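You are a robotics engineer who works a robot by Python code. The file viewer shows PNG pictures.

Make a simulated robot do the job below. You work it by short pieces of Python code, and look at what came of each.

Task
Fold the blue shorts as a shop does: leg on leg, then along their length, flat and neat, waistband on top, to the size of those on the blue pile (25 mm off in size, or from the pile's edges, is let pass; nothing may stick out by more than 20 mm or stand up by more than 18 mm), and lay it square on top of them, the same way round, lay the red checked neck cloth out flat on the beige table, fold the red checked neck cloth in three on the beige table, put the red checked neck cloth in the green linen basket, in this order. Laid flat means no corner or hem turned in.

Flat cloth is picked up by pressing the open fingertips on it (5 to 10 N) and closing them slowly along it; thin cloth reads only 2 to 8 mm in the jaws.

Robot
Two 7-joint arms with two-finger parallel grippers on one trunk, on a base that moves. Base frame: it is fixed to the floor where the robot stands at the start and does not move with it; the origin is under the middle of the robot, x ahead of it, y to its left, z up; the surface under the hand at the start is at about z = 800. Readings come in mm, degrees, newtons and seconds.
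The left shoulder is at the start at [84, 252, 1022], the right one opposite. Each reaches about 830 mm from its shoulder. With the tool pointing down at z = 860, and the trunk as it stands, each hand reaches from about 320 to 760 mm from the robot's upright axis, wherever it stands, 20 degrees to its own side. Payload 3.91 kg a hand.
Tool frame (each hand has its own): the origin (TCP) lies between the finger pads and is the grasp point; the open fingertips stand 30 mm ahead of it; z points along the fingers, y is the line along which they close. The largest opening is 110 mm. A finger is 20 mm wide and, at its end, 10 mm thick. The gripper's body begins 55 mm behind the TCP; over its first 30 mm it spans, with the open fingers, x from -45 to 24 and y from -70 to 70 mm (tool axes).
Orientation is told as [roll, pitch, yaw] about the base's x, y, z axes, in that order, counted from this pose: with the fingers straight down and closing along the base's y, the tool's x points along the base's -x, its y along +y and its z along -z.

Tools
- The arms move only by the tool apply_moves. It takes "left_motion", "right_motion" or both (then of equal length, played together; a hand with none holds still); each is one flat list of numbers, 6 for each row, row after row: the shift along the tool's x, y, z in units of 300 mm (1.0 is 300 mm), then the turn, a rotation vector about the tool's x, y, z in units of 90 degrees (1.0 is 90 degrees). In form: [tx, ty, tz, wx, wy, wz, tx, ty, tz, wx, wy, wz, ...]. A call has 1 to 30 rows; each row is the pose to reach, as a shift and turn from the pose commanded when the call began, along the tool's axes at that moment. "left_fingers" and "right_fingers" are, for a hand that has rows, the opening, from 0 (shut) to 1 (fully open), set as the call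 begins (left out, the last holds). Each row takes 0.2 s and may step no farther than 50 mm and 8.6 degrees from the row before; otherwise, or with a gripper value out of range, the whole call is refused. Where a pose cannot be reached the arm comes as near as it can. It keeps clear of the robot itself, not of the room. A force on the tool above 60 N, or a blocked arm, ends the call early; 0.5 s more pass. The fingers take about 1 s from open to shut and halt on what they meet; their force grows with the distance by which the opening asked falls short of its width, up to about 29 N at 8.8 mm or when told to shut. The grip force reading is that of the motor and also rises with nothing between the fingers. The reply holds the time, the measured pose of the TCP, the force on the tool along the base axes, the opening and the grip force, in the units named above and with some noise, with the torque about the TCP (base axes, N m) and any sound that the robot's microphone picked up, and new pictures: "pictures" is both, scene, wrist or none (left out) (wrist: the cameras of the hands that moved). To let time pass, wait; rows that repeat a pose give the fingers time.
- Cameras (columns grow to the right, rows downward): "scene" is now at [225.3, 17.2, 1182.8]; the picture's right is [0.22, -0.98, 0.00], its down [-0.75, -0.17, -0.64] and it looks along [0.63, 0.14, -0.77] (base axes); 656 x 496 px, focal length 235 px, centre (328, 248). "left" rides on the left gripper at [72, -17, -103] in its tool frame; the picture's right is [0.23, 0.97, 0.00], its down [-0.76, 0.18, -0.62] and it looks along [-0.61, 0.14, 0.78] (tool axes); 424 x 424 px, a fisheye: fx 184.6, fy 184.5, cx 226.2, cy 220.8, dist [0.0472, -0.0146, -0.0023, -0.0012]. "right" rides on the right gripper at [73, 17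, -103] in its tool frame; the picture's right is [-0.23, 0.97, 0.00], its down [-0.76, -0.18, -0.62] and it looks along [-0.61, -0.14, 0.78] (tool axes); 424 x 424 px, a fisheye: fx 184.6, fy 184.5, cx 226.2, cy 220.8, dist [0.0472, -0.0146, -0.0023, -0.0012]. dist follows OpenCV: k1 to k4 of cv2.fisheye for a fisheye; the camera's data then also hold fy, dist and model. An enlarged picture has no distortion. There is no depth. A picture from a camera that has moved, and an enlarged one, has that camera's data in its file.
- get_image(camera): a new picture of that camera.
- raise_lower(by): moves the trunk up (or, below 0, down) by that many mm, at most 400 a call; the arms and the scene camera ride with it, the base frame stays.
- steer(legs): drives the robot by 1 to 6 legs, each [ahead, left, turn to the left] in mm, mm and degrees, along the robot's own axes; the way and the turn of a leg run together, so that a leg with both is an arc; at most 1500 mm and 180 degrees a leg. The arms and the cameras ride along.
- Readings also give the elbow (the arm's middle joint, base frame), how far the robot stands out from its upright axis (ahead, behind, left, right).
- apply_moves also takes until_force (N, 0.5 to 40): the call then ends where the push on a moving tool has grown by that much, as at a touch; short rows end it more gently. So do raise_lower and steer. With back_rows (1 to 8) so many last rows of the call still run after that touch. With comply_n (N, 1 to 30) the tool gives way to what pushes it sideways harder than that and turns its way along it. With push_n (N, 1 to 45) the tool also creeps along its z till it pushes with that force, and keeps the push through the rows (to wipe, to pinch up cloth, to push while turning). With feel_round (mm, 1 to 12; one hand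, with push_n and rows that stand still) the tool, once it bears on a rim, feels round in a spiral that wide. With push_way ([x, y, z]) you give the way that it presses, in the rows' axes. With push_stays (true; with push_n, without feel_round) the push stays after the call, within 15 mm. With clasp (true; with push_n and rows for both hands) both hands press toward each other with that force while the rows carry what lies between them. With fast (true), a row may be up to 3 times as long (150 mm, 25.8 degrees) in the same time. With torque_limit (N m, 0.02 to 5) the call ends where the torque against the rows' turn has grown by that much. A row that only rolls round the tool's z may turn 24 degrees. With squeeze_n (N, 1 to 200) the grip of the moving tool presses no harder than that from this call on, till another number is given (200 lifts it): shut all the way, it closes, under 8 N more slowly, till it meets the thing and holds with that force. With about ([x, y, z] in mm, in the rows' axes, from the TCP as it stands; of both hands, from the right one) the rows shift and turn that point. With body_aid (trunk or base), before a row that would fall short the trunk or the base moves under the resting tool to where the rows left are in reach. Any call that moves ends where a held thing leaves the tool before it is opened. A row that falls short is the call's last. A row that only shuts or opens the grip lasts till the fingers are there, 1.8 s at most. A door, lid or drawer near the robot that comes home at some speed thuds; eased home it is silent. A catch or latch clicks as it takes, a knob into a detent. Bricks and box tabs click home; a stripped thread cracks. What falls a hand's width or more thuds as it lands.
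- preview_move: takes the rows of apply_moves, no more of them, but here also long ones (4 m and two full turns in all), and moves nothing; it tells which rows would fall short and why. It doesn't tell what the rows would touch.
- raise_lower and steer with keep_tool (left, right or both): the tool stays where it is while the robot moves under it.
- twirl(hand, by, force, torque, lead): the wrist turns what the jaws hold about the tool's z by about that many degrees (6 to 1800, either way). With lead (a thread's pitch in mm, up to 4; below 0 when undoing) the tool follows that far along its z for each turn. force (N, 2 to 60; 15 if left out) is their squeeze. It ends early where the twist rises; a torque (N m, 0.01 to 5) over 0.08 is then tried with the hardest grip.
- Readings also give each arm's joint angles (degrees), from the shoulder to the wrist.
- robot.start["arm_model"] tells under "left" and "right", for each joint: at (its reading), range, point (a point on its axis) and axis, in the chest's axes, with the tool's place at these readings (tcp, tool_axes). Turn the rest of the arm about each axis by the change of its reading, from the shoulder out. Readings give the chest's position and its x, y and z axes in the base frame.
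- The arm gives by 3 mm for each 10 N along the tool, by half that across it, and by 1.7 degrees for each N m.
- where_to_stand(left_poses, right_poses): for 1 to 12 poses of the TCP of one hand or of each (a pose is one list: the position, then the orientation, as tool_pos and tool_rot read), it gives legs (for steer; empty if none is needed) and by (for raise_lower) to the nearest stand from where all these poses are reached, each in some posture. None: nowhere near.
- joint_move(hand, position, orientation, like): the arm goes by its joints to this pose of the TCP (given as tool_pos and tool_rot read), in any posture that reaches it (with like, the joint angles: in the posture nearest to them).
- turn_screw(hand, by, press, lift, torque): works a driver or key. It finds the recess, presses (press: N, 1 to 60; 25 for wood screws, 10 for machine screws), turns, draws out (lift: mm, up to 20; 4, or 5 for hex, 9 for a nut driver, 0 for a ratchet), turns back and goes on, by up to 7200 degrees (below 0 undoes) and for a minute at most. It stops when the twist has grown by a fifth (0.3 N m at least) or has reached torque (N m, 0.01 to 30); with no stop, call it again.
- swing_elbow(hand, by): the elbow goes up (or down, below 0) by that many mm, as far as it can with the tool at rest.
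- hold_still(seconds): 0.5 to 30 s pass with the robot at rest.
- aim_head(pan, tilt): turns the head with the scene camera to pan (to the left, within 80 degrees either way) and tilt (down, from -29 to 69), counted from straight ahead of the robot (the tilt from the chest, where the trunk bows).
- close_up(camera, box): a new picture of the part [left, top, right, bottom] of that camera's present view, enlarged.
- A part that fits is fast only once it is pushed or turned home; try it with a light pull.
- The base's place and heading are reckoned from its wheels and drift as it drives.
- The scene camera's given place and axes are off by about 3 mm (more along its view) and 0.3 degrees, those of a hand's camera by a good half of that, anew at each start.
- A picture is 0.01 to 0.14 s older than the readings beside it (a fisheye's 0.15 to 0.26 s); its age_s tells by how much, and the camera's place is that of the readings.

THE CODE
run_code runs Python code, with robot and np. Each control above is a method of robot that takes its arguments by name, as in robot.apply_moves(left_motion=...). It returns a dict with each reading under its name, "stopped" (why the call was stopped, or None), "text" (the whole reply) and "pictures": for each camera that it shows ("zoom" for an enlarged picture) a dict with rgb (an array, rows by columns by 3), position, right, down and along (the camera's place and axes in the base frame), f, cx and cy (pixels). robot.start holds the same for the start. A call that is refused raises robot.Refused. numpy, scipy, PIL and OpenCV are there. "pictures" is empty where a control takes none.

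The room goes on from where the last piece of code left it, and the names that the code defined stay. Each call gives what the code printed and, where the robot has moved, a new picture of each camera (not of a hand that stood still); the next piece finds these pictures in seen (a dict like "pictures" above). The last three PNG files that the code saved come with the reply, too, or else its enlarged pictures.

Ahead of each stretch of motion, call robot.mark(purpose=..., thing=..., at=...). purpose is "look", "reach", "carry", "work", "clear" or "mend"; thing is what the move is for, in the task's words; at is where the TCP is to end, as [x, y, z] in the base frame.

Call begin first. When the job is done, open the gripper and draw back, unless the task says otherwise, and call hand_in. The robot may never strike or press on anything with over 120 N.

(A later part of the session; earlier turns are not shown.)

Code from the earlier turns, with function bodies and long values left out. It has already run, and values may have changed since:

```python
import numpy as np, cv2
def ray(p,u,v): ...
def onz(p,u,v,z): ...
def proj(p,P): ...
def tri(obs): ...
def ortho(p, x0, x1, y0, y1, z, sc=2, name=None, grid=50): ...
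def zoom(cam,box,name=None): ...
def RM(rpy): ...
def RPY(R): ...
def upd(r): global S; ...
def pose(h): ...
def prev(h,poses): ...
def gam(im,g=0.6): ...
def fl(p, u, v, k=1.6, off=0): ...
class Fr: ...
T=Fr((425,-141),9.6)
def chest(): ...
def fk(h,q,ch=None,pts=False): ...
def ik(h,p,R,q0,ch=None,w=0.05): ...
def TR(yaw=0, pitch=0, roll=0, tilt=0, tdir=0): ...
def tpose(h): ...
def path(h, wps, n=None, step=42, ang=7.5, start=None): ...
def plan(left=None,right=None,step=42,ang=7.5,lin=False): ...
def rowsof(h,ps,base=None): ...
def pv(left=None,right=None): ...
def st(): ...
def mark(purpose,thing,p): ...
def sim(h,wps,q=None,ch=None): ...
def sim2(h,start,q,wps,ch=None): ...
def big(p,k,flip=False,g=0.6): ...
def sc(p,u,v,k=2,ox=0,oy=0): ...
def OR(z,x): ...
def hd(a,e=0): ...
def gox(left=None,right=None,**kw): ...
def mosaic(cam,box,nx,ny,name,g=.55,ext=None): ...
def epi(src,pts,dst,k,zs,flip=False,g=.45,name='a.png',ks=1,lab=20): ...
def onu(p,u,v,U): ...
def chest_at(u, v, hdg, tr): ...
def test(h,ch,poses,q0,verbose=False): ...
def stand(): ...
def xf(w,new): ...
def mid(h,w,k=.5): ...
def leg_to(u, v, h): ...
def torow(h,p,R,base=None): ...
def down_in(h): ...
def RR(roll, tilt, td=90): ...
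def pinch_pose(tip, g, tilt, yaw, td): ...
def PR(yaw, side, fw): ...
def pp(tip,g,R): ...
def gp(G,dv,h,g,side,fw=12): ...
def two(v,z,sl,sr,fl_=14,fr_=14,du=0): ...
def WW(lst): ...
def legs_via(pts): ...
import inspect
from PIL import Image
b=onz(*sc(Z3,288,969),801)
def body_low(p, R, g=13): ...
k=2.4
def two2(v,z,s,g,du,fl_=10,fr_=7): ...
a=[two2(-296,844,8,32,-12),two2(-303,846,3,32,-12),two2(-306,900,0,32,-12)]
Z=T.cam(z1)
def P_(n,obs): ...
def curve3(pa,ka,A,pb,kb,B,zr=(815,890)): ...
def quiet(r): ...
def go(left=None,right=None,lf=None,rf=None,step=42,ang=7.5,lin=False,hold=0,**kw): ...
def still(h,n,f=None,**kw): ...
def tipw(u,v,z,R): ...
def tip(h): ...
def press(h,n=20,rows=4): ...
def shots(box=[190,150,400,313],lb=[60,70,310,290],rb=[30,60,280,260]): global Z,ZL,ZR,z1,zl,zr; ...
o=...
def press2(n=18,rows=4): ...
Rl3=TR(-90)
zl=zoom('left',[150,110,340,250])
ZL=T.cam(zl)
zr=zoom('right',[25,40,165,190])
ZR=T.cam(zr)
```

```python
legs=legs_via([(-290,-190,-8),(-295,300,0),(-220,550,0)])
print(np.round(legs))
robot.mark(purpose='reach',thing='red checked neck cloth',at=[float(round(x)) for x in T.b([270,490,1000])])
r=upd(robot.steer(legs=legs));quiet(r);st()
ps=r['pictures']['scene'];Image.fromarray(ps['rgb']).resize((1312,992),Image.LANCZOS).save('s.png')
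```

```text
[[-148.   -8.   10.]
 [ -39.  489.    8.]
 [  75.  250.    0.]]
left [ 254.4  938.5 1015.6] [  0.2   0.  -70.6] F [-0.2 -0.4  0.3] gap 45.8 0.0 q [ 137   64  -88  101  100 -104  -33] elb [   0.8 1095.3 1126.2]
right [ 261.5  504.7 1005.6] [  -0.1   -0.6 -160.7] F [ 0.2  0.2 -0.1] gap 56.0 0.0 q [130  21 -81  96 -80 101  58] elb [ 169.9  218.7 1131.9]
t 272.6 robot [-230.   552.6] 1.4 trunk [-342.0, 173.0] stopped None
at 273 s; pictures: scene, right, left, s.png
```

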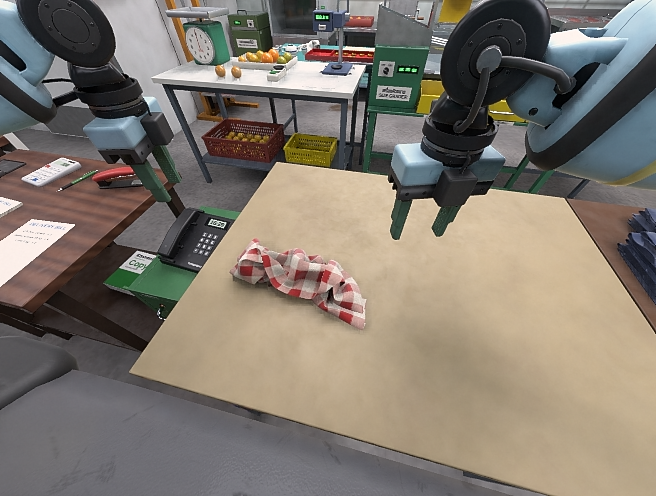

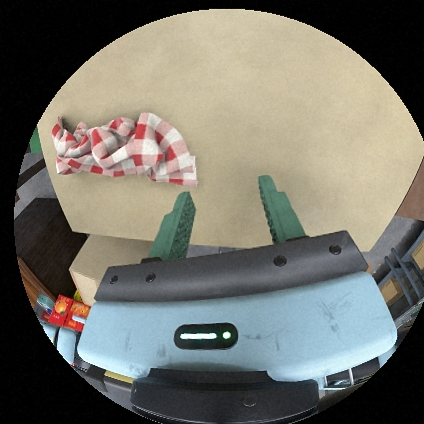

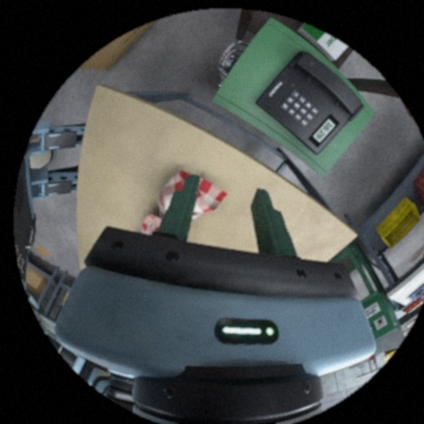

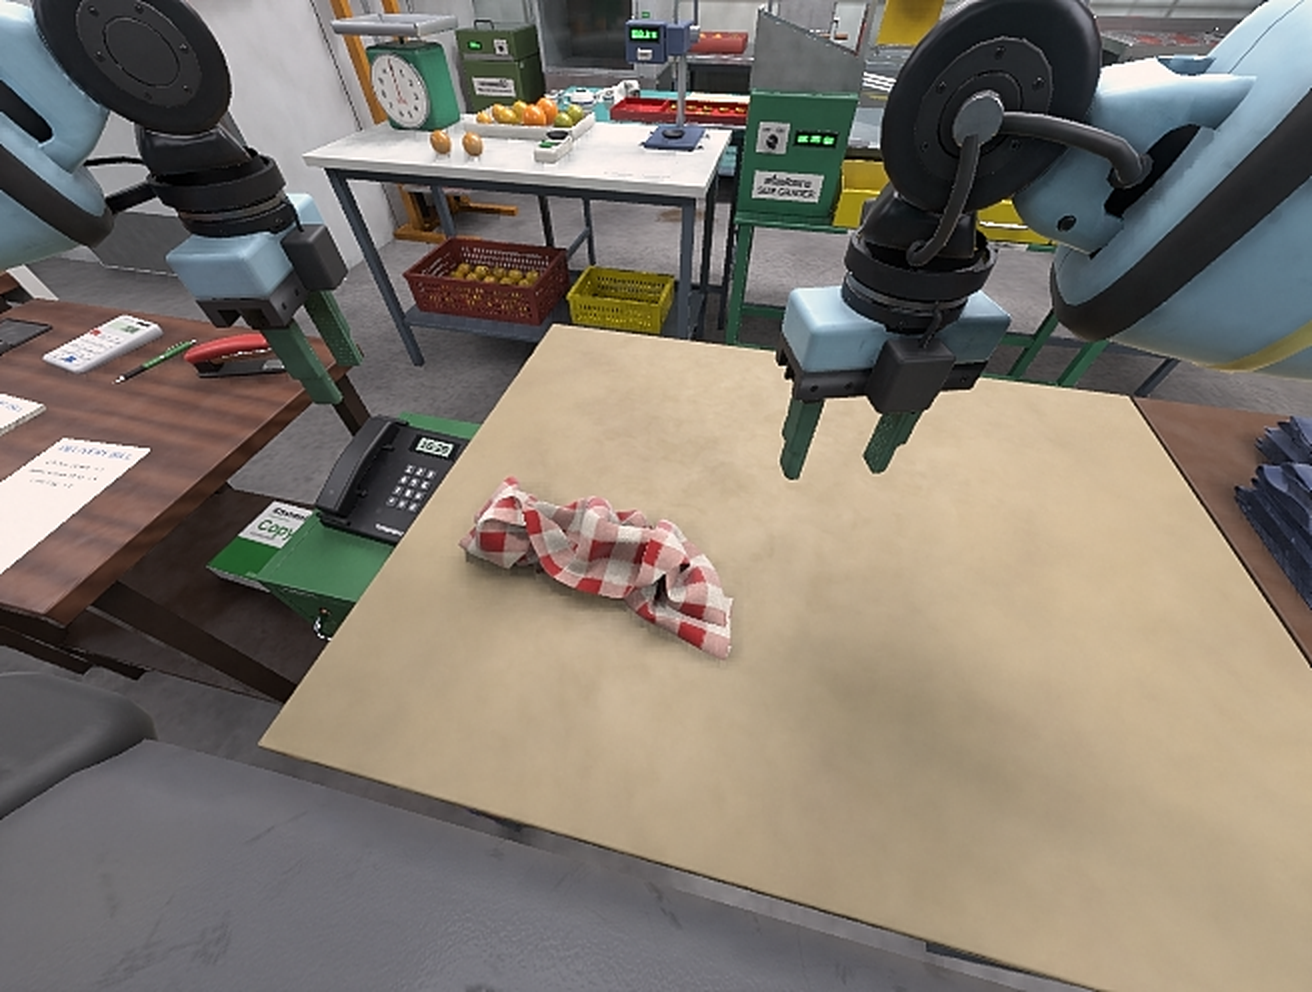

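```python
P=T.cam(ps)
for nm,(u,v) in dict(nl=(259,745),fl=(553,324),fr=(1131,396),ne=(1130,975)).items():
    print(nm,onz(*sc(P,u,v),801).round())
z1=zoom('scene',[222,225,382,345]);Z=T.cam(z1);Image.fromarray(big(z1,2.4,g=0.9)).save('z1.png')
zr=zoom('right',[45,75,215,215]);ZR=T.cam(zr);Image.fromarray(big(zr,3,g=0.9)).save('zr.png')
zl=zoom('left',[130,150,240,250]);ZL=T.cam(zl);Image.fromarray(big(zl,2,g=0.8)).save('zl.png')
```

```text
nl [-10. 926. 801.]
fl [686. 942. 801.]
fr [706.  22. 801.]
ne [ 15. 260. 801.]
at 273 s; pictures: z1.png, zr.png, zl.png
```

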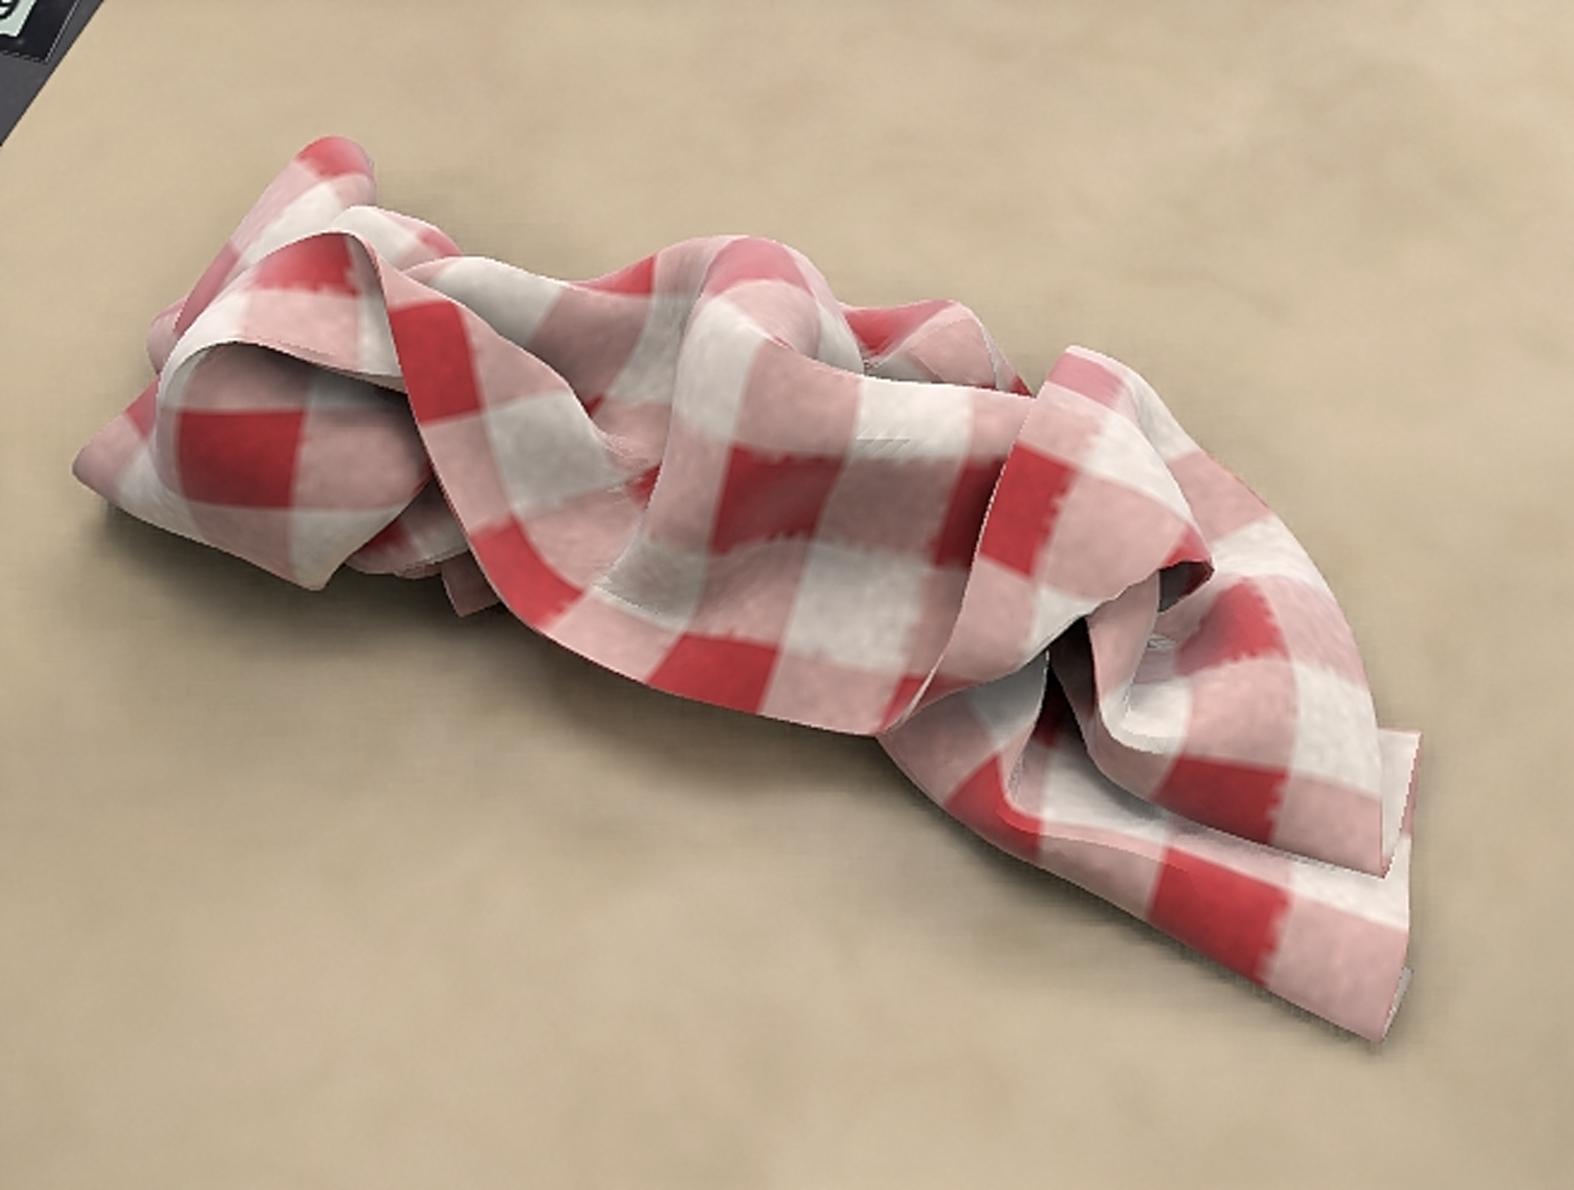

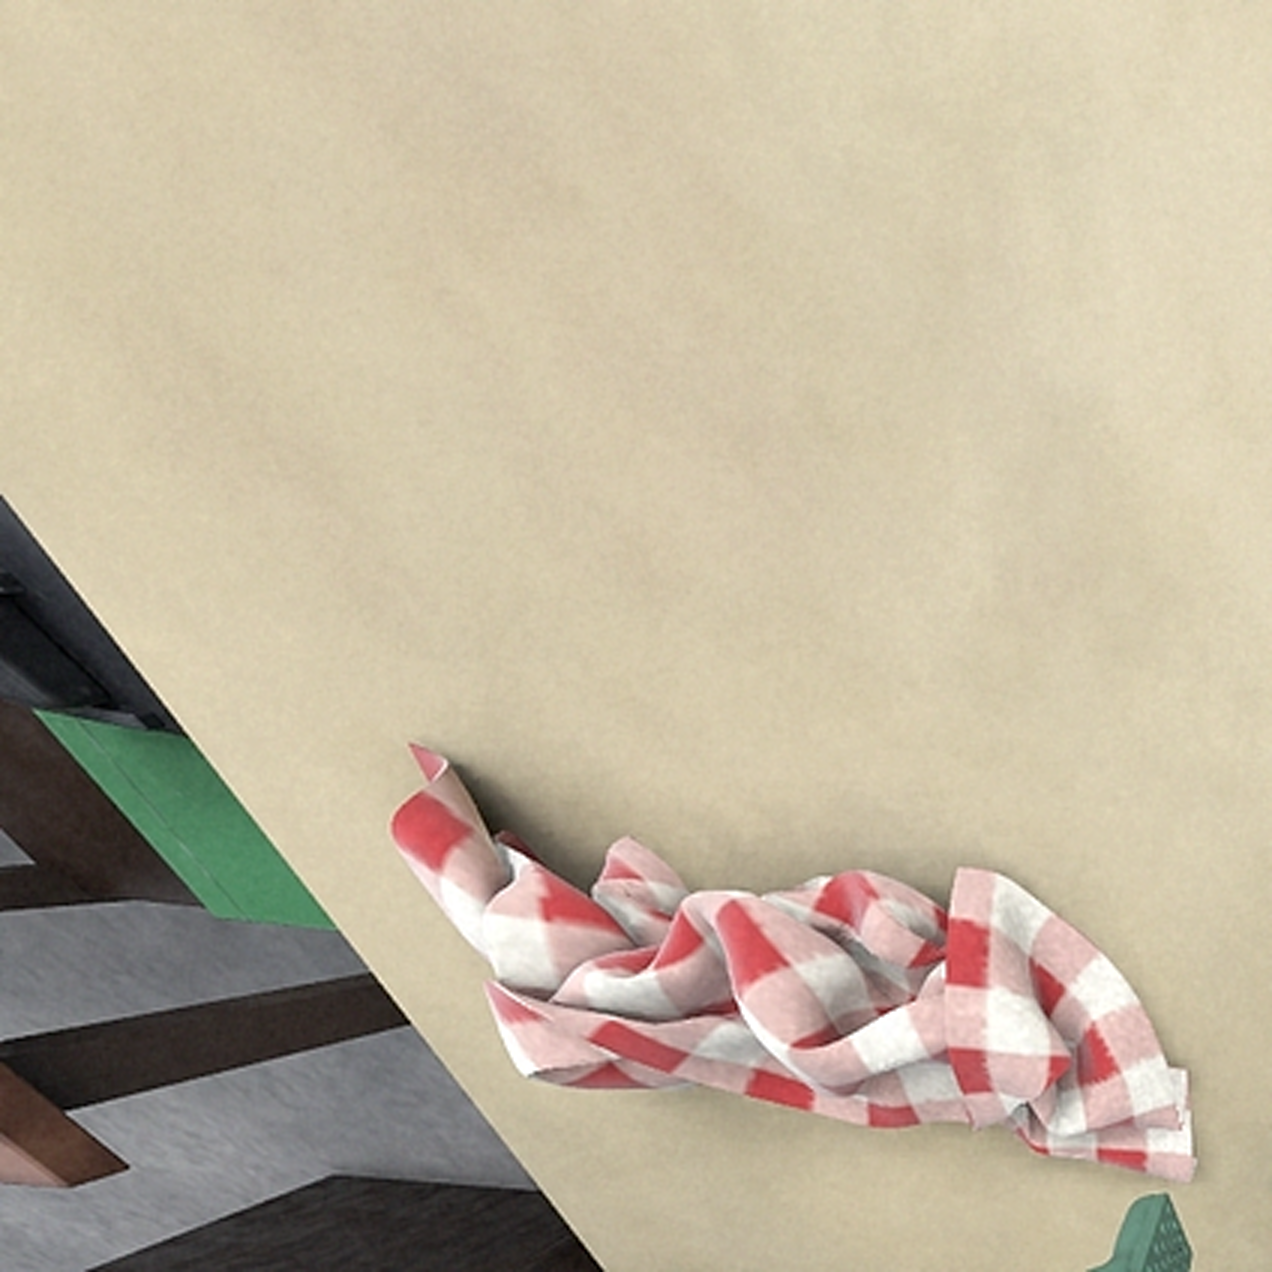

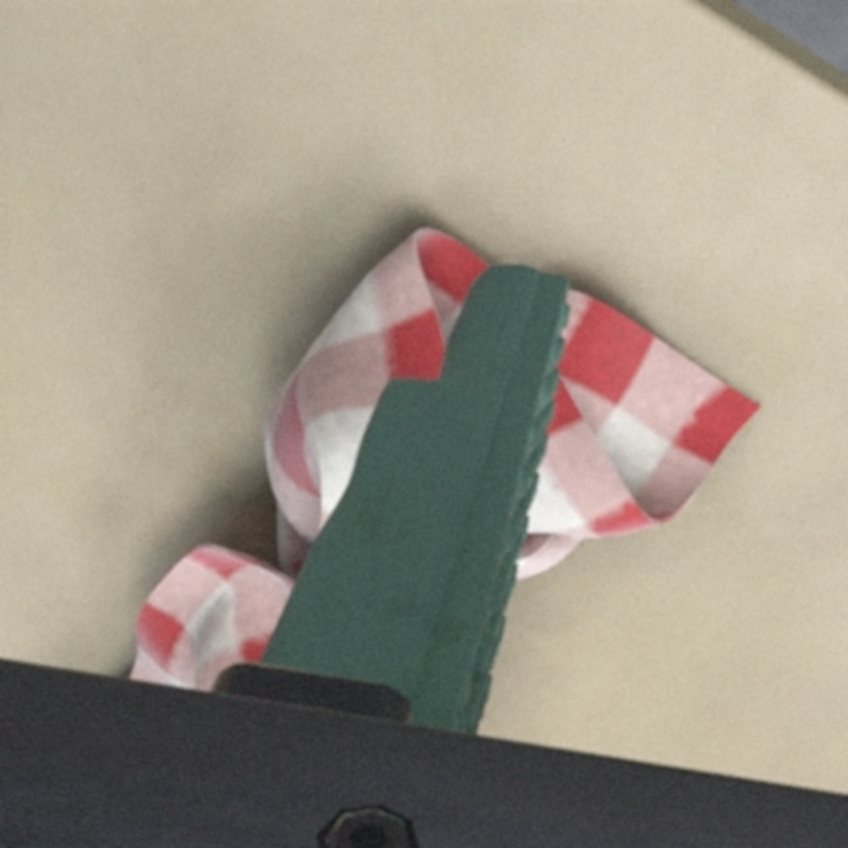

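```python
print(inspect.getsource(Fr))
meas=np.array([T.b(onz(*sc(P,u,v),801))[:2] for u,v in[(259,745),(553,324),(1131,396)]]);true=np.array([[0,923],[700,923],[700,0.]])
a=meas-meas.mean(0);b=true-true.mean(0);th=np.arctan2((b[:,0]*a[:,1]-b[:,1]*a[:,0]).sum(),(a*b).sum())
Rm=np.array([[np.cos(th),-np.sin(th)],[np.sin(th),np.cos(th)]]);o=meas.mean(0)-Rm@true.mean(0)
print(o,np.degrees(th));T_old=T;T=Fr(tuple(o),np.degrees(th));st()
z1=zoom('scene',[305,255,385,335]);Z=T.cam(z1);Image.fromarray(big(z1,2.4,g=0.9)).save('z1.png')
zr=zoom('right',[130,110,210,190]);ZR=T.cam(zr);Image.fromarray(big(zr,2.4,g=0.9)).save('zr.png')
zr0=zoom('right',[45,95,145,195]);ZR0=T.cam(zr0);Image.fromarray(big(zr0,2.4,g=0.9)).save('zr0.png')
```

```text
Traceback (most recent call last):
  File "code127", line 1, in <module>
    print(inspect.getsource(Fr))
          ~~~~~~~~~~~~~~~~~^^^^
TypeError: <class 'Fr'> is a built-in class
at 273 s; pictures: none, as the robot has not moved
```

```python
meas=np.array([T.b(onz(*sc(P,u,v),801))[:2] for u,v in[(259,745),(553,324),(1131,396)]]);true=np.array([[0,923],[700,923],[700,0.]])
a=meas-meas.mean(0);b=true-true.mean(0);th=np.arctan2((b[:,0]*a[:,1]-b[:,1]*a[:,0]).sum(),(a*b).sum())
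Rm=np.array([[np.cos(th),-np.sin(th)],[np.sin(th),np.cos(th)]]);o=meas.mean(0)-Rm@true.mean(0)
print(o,np.degrees(th),T.__dict__);T_old=T;T=Fr(tuple(o),np.degrees(th));st();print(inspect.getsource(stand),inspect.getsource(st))
z1=zoom('scene',[305,255,385,335]);Z=T.cam(z1);Image.fromarray(big(z1,2.4,g=0.9)).save('z1.png')
zr=zoom('right',[130,110,210,190]);ZR=T.cam(zr);Image.fromarray(big(zr,2.4,g=0.9)).save('zr.png')
zr0=zoom('right',[45,95,145,195]);ZR0=T.cam(zr0);Image.fromarray(big(zr0,2.4,g=0.9)).save('zr0.png')
```

```text
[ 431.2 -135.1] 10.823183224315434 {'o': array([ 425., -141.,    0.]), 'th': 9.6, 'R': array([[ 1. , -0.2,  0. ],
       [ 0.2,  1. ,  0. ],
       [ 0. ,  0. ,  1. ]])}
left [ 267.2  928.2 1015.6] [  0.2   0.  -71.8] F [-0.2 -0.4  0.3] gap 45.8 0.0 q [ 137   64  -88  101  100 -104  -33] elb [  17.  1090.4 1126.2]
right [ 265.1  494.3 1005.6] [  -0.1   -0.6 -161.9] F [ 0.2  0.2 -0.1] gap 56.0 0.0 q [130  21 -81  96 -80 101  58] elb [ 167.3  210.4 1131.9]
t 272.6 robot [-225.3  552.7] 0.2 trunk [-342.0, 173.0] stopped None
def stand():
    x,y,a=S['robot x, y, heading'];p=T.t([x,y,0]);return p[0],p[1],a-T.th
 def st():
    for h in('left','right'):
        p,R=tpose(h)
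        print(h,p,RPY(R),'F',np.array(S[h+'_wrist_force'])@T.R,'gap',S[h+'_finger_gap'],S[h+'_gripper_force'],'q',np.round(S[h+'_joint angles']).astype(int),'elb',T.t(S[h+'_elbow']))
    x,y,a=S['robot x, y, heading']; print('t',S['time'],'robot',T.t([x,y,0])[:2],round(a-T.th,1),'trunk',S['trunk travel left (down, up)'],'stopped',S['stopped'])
at 273 s; pictures: z1.png, zr.png, zr0.png
```

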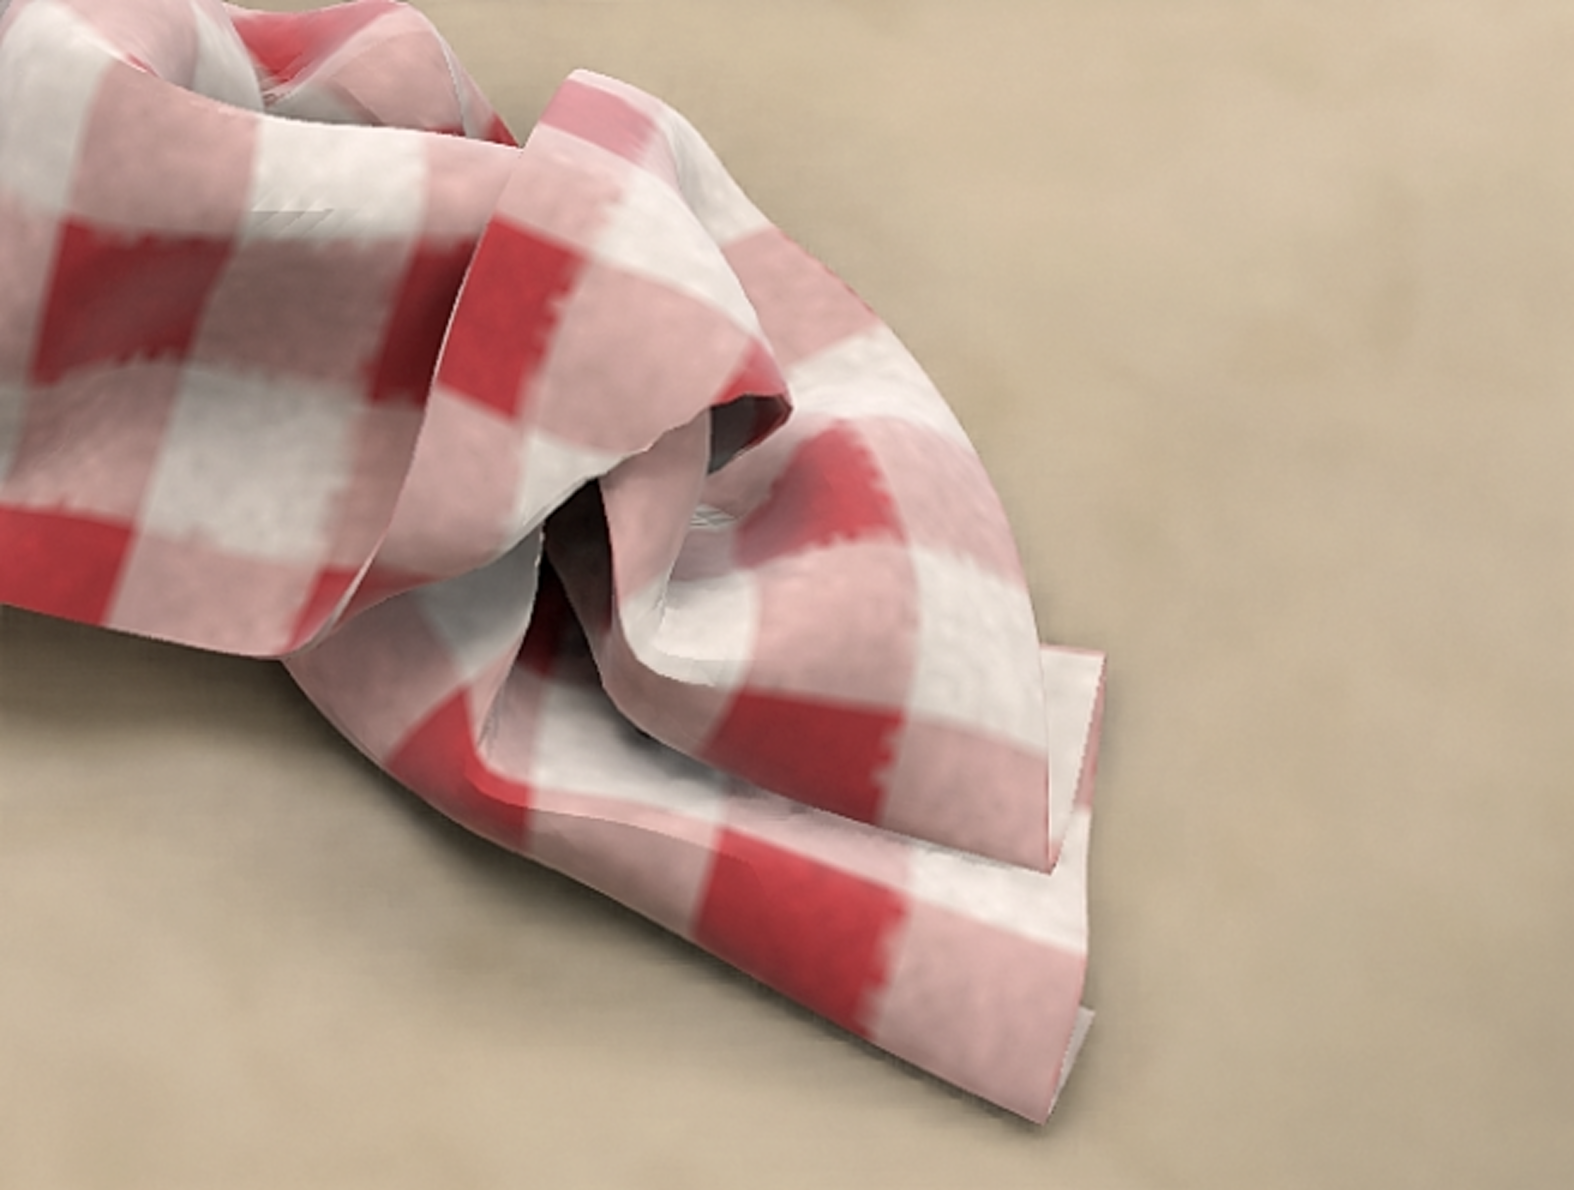

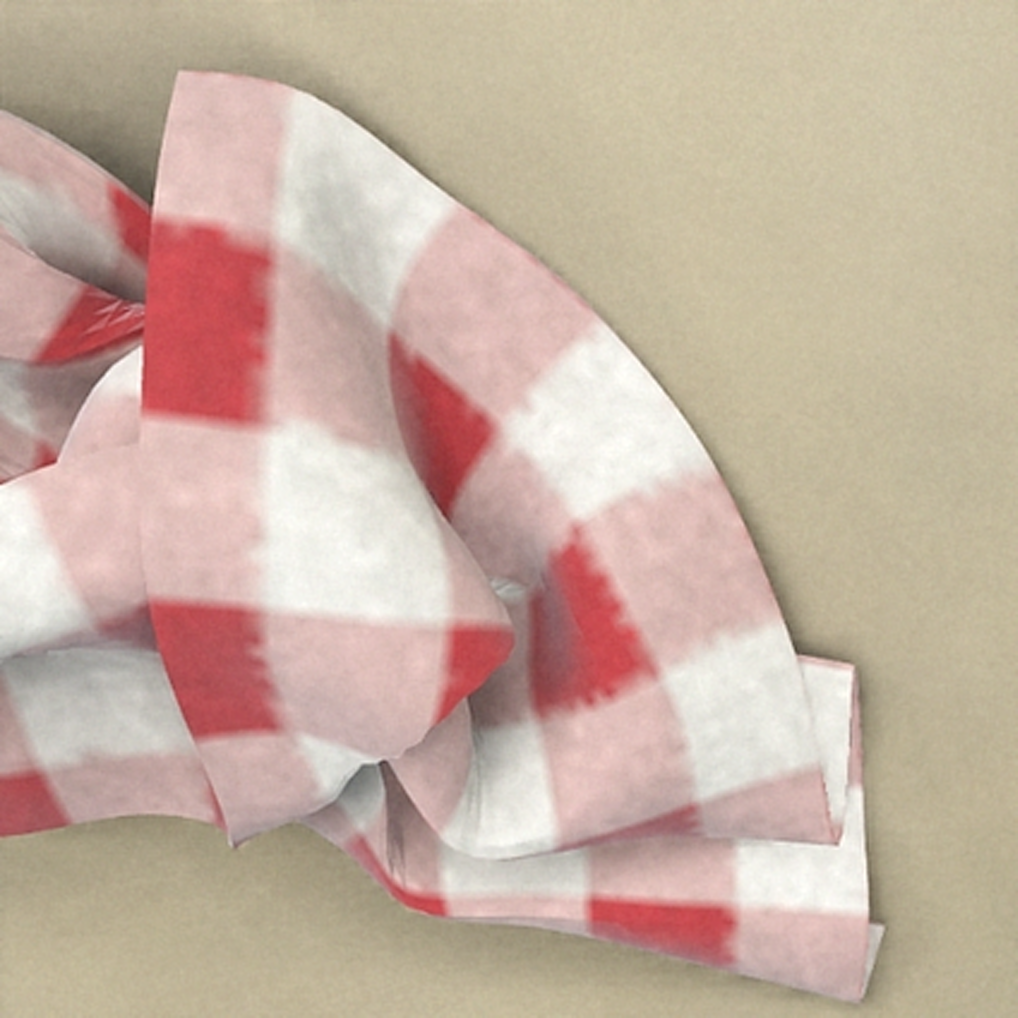

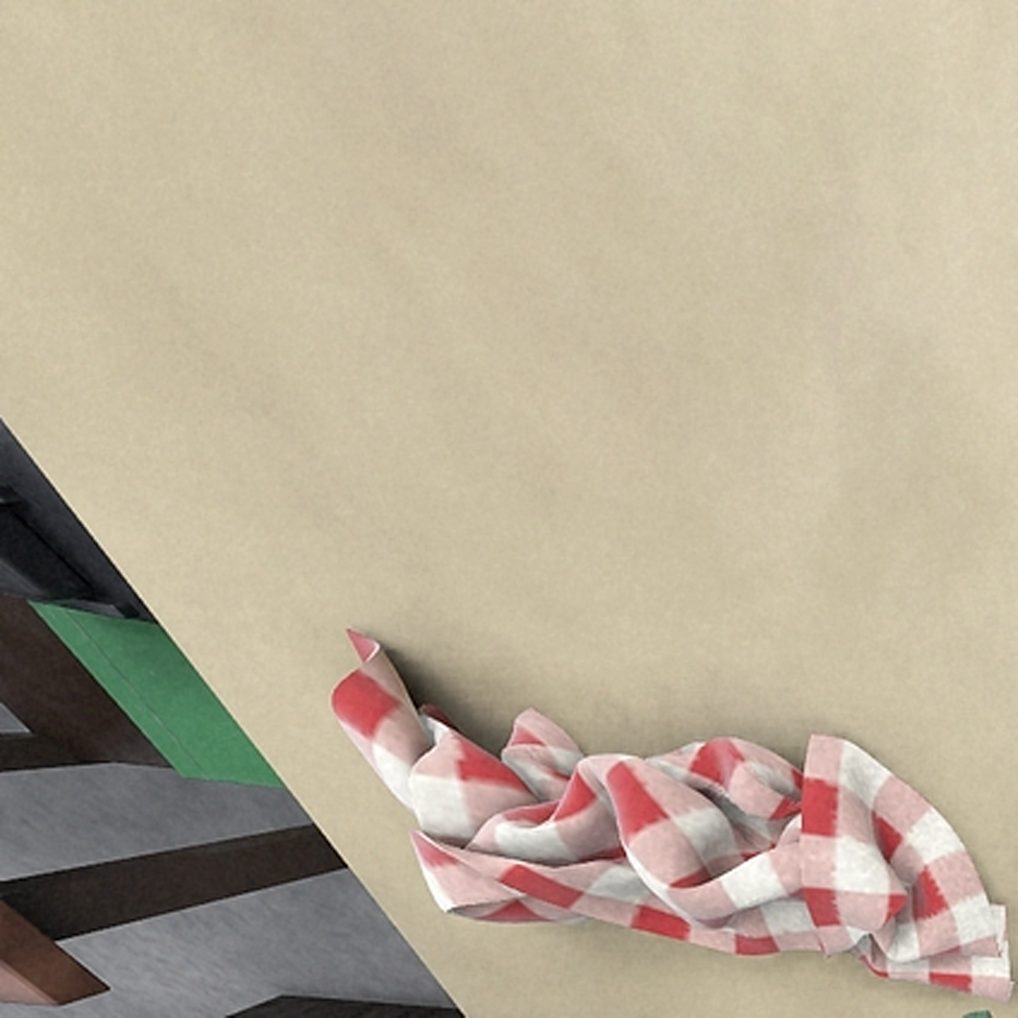

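```python
k=2.4
P_('B',[sc(Z,575,70,k),sc(ZR,180,70,k)])
pts={'r1a':((541,125),(152,220)),'r1b':((640,162),(272,252)),}
pts={'red2 TL':((488,214),(149,600)),'red2 TR':((587,256),(262,610)),'red2 BL':((435,383),(192,738)),'red2 BR':((518,420),(278,730)),'red1 BL':((541,125),(142,412)),'red1 BR':((628,163),(265,425)),'next':((754,338),(448,626)),'fold1':((1052,872),(838,843)),'fold2':((1104,655),(855,665)),'fold3':((1045,1123),(862,1000)),'fold4':((1094,1013),(884,925))}
for n,(a,b) in pts.items(): P_(n,[sc(Z,*a,k),sc(ZR,*b,k)])
zl=zoom('left',[170,160,240,230]);ZL=T.cam(zl)
im=ortho(ZL,200,380,760,940,803,5,None,20);Image.fromarray(im).save('o.png')
Image.fromarray(big(zl,2.4,g=0.8)).save('zl.png')
z0=zoom('scene',[225,230,305,310]);Z0=T.cam(z0);Image.fromarray(big(z0,2.4,g=0.8)).save('z0.png')
```

```text
B [308. 636. 807.] [1.7 1.7]
red2 TL [249. 636. 851.] [0.9 0.9]
red2 TR [248. 622. 847.] [0.8 0.8]
red2 BL [226. 638. 844.] [0.4 0.4]
red2 BR [227. 627. 838.] [0.2 0.2]
red1 BL [272. 634. 843.] [0.5 0.5]
red1 BR [271. 621. 838.] [1.3 1.3]
next [245. 598. 840.] [0.5 0.5]
fold1 [197. 547. 799.] [0.1 0.1]
fold2 [231. 544. 800.] [0.4 0.4]
fold3 [164. 544. 798.] [0.2 0.2]
fold4 [180. 539. 797.] [0.1 0.1]
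at 273 s; pictures: o.png, zl.png, z0.png
```

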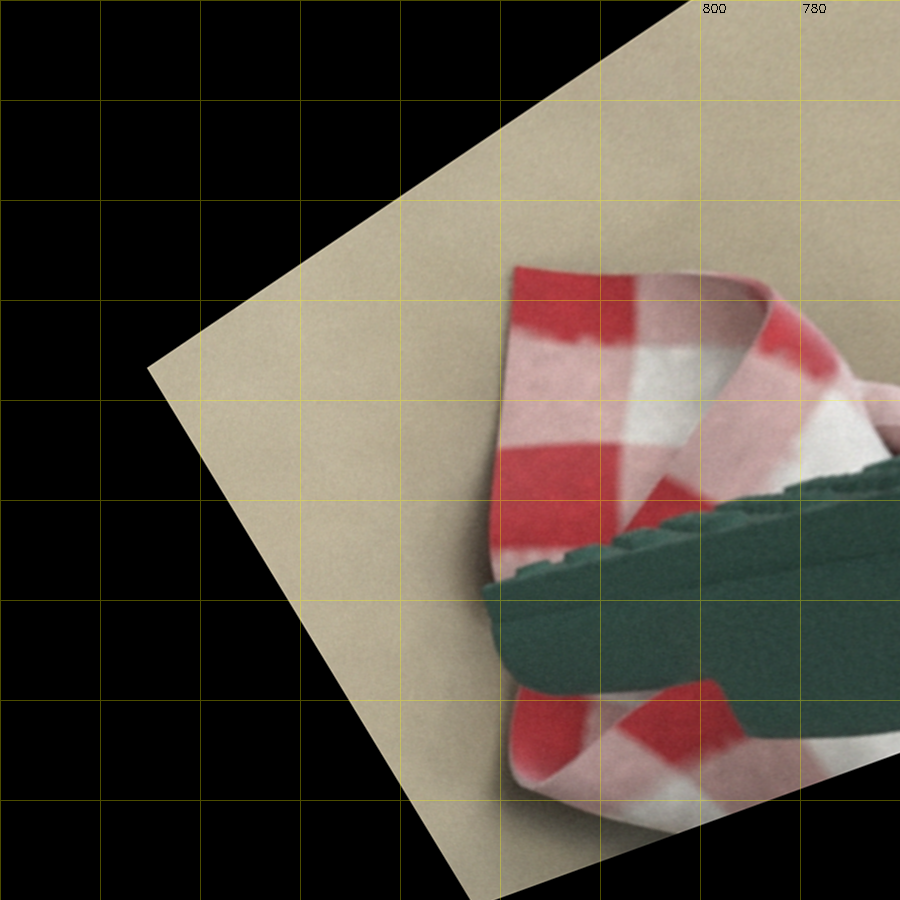

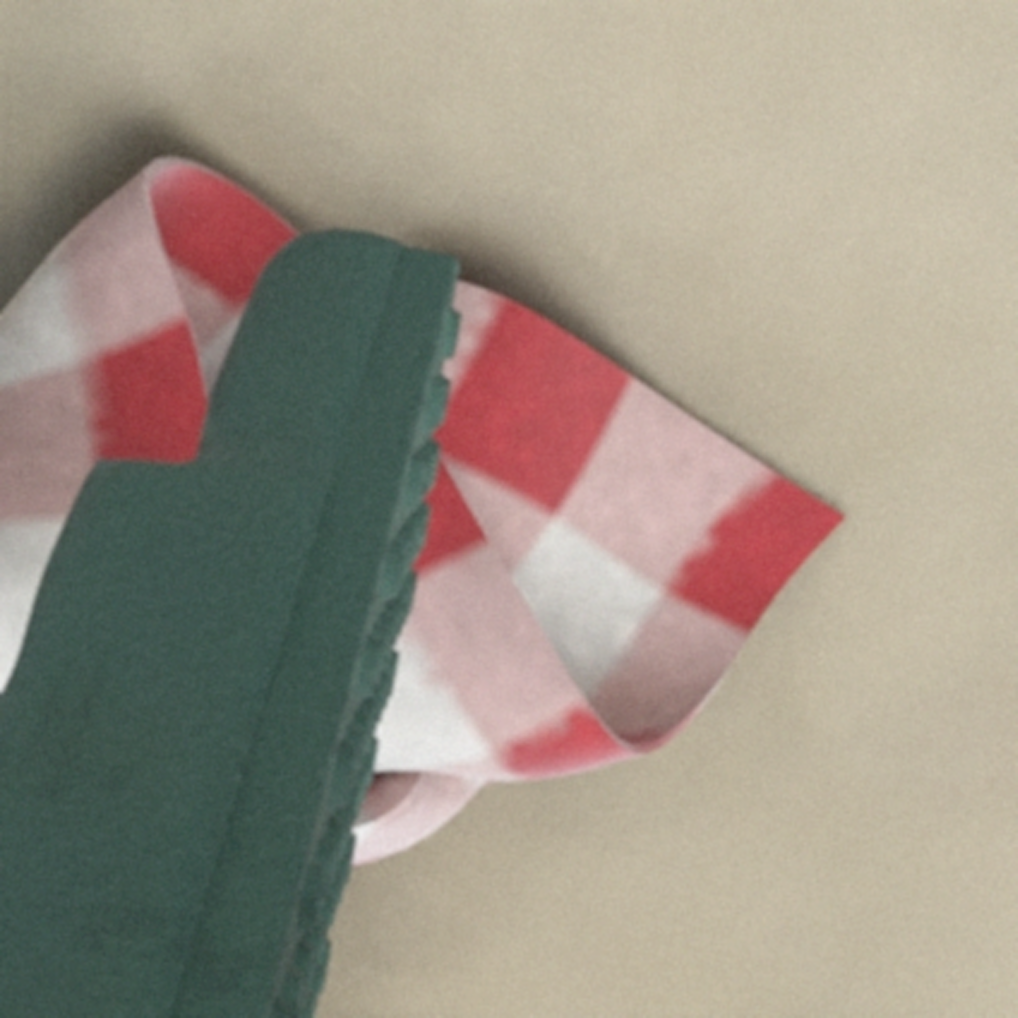

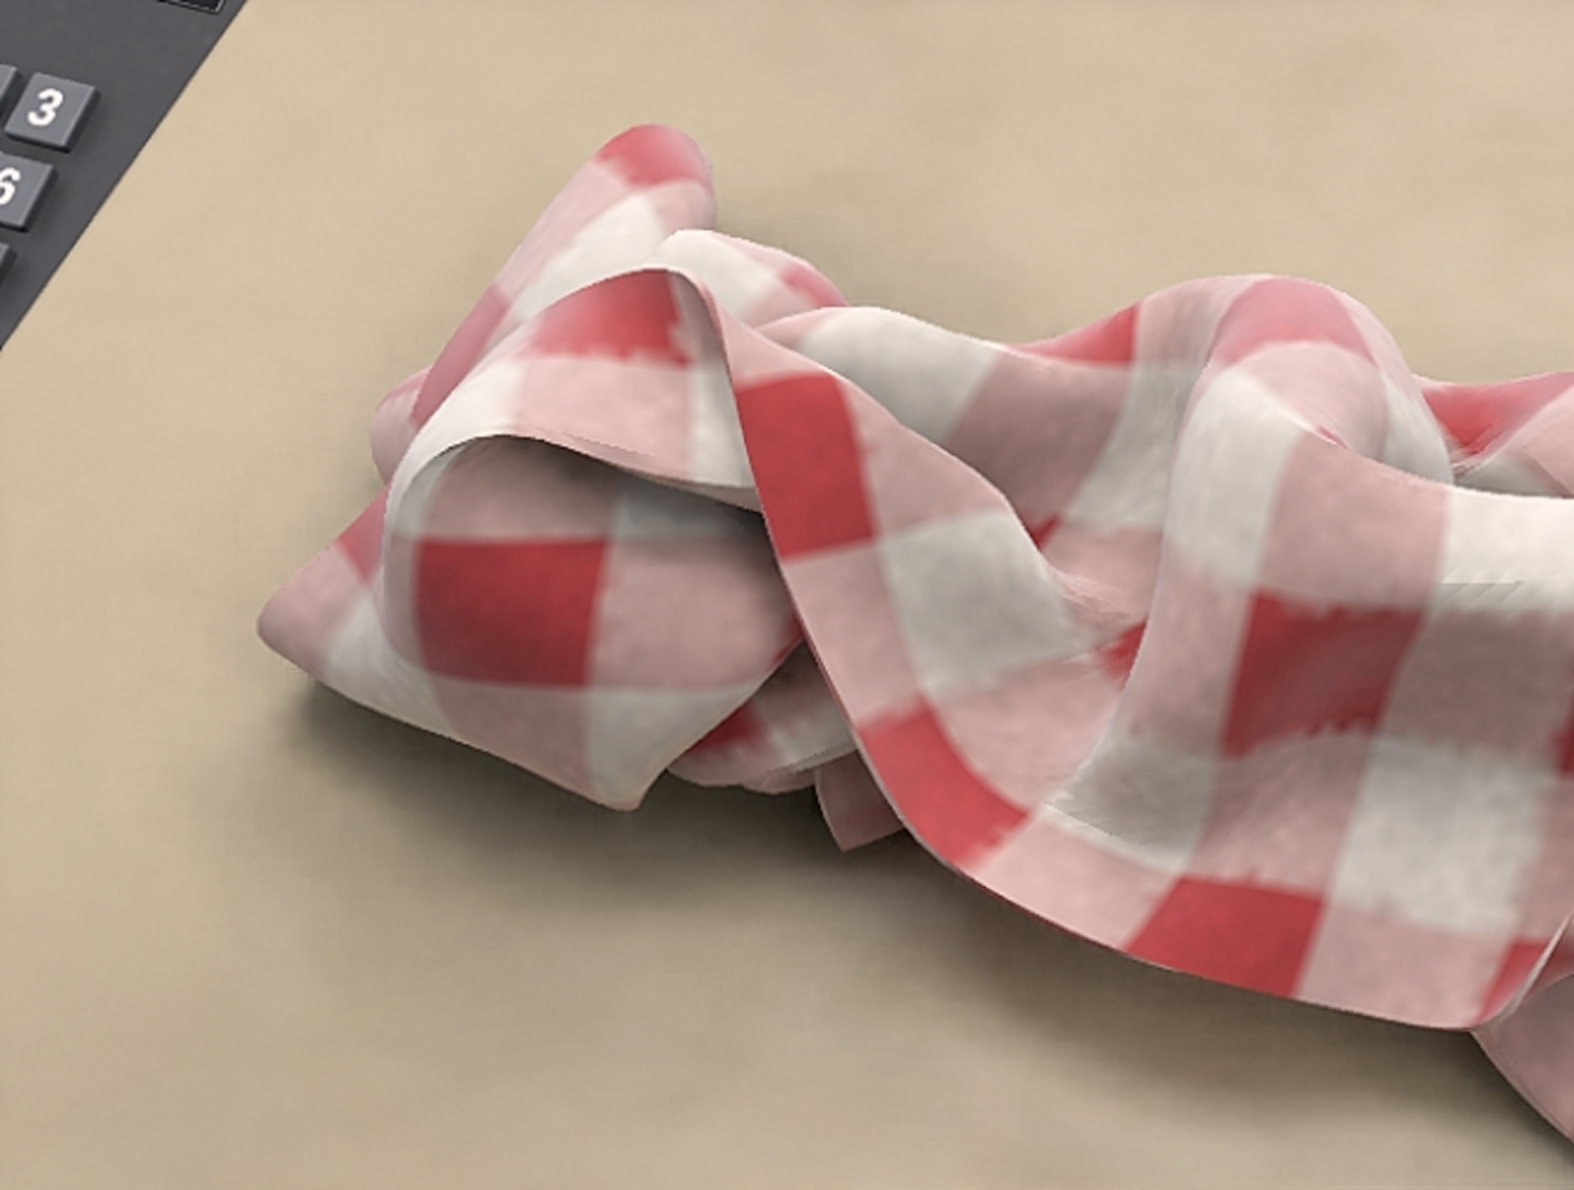

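```python
pts={'b2':((772,225),(458,205)),'b3':((880,325),(600,328)),'b5':((1025,590),(785,625)),'c2':((722,247),(392,330)),'c3':((778,368),(502,425)),'c4':((850,420),(583,520)),'r1':((566,80),(152,220)),'c1':((655,122),(272,252)),'under':((518,142),(150,208))}
for n,(a,b) in pts.items(): P_(n,[sc(Z,*a,k),sc(ZR,*b,k)])
for z in (800,805,810): print(z,onz(*sc(ZR,180,70,k),z).round(),onz(*sc(ZR,292,90,k),z).round(),onz(*sc(ZR,458,205,k),z).round())
P_('A',[sc(ZL,844,516,k),sc(ZR0,347,628,k)])
print(onz(*sc(ZL,844,516,k),802).round(),onz(*sc(ZR0,347,628,k),798).round())
P_('roll top',[sc(ZL,570,770,k),sc(ZR0,335,700,k),sc(Z0,650,126,k)])
Image.fromarray(ortho(ZR,160,340,520,700,812,5,None,20)).save('o.png')
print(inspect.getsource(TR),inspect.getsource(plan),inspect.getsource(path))
```

```text
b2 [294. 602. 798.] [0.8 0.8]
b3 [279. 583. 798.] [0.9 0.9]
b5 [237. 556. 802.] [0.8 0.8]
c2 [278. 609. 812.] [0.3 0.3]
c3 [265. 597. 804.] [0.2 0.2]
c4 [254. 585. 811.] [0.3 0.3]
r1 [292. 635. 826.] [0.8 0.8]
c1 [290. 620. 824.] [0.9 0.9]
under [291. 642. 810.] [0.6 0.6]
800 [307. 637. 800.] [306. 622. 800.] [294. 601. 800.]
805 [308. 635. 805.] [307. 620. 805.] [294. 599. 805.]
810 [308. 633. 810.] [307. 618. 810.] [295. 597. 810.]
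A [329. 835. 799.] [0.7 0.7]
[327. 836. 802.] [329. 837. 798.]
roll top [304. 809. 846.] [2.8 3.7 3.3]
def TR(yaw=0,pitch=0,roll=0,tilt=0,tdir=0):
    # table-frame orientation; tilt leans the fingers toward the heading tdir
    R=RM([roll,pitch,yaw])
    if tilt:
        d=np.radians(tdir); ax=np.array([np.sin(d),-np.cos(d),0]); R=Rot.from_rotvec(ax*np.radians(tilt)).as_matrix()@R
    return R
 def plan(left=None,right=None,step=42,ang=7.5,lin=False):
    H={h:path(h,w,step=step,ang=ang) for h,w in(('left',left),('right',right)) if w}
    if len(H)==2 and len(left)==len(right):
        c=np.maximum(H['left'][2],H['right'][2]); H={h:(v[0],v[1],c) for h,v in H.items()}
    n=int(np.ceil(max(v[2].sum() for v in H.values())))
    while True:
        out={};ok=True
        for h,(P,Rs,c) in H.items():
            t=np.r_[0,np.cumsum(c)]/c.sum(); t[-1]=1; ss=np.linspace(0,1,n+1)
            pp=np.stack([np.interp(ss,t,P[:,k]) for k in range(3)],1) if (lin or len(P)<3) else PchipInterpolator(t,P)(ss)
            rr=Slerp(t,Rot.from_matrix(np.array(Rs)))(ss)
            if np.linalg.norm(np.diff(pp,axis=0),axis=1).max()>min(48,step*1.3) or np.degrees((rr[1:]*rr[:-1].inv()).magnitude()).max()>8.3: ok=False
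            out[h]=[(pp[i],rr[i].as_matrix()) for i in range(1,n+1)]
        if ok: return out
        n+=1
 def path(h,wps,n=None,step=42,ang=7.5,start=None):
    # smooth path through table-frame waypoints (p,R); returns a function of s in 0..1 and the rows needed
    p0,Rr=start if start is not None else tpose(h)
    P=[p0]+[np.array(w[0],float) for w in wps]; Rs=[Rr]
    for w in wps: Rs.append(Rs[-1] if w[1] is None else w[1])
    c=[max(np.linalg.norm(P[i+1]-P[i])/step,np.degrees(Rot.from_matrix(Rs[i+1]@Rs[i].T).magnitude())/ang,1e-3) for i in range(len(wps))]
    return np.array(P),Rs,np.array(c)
at 273 s; pictures: o.png
```

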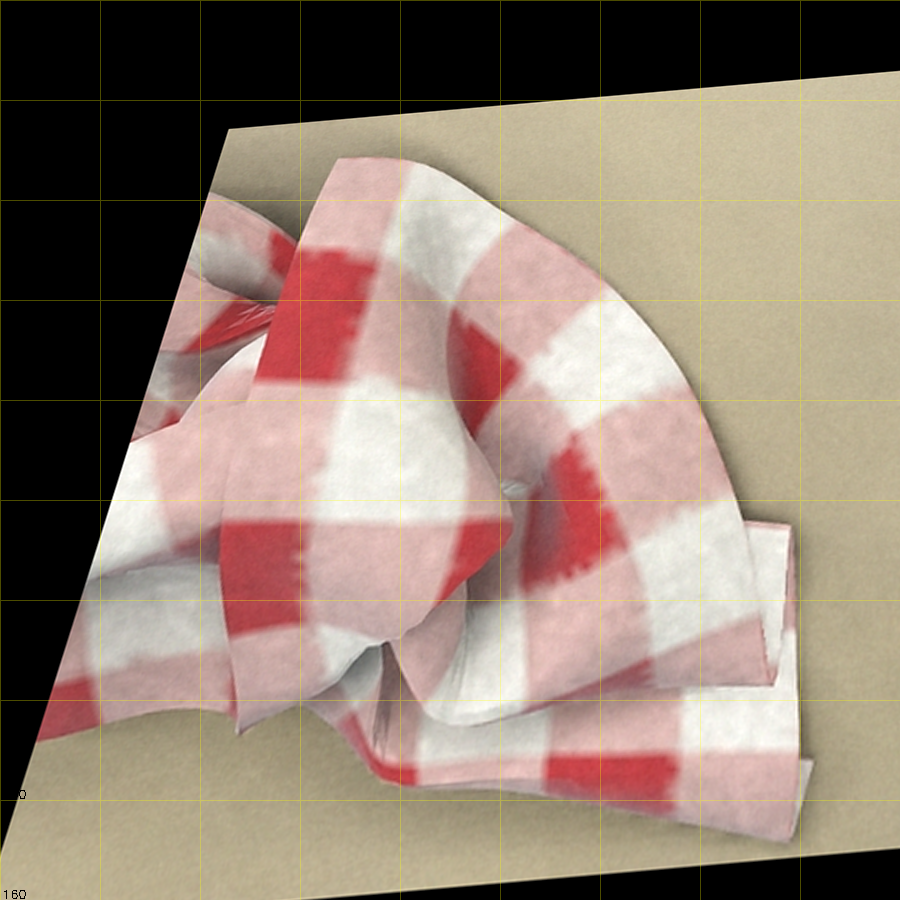

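```python
o=curve3(ZL,2.4,[(635,750),(580,690),(520,590),(480,530),(442,460)],Z0,2.4,[(690,135),(650,124),(610,142),(560,205),(500,282),(455,345),(420,400),(410,430)],zr=(800,880))
print(ZL['position'],Z0['position'])
o=curve3(ZL,2.4,[(844,516),(775,472),(700,425),(630,376),(560,330),(503,298)],ZR0,2.4,[(347,628),(353,645),(362,662)],zr=(795,830))
RA=TR(-90,tilt=30,tdir=-90);RB=TR(-25)
print(RA.round(2),RB.round(2))
LA=[tipw(305,872,895,RA),tipw(303,834,832,RA)]
RBw=[tipw(290,560,930,TR(-90)),tipw(300,620,880,RB),tipw(301,622,835,RB)]
print(pv(LA+[tipw(303,819,808,RA)],RBw))
sim('left',LA);sim('right',RBw)
```

```text
(635, 750) [310. 809. 839.] 7.3
(580, 690) [298. 818. 845.] 0.8
(520, 590) [285. 824. 839.] 0.3
(480, 530) [278. 827. 836.] 0.5
(442, 460) [270. 831. 831.] 0.2
[ 227.4  991.6 1118.4] [ -15.4  569.5 1243.1]
(844, 516) [328. 835. 800.] 0.3
(775, 472) [315. 837. 802.] 2.7
(700, 425) [301. 840. 806.] 18.3
(630, 376) [289. 843. 809.] 31.8
(560, 330) [277. 846. 812.] 44.1
(503, 298) [268. 848. 816.] 53.1
[[-0.   1.   0. ]
 [ 0.9  0.  -0.5]
 [-0.5 -0.  -0.9]] [[-0.9  0.4  0. ]
 [ 0.4  0.9  0. ]
 [ 0.   0.  -1. ]]
every row is in reach
left [305. 887. 921.] [119  65 -85  92 116 -79 -65] err 0.0 0.0 elbow [  17.3 1093.2 1073.2]
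left [303. 849. 858.] [112  62 -87  95 112 -70 -63] err 0.0 0.0 elbow [  29.7 1084.4 1051.6]
right [290. 560. 960.] [132  10 -91  84 -80  91 -16] err 0.0 0.0 elbow [ 178.1  272.7 1136.7]
right [300. 620. 910.] [128  -1 -95  72 -82  87 -82] err 0.0 0.0 elbow [ 180.7  335.7 1112.8]
right [301. 622. 865.] [124  -2 -98  72 -85  83 -82] err 0.0 0.0 elbow [ 181.9  339.4 1089.1]
at 273 s; pictures: scene
```

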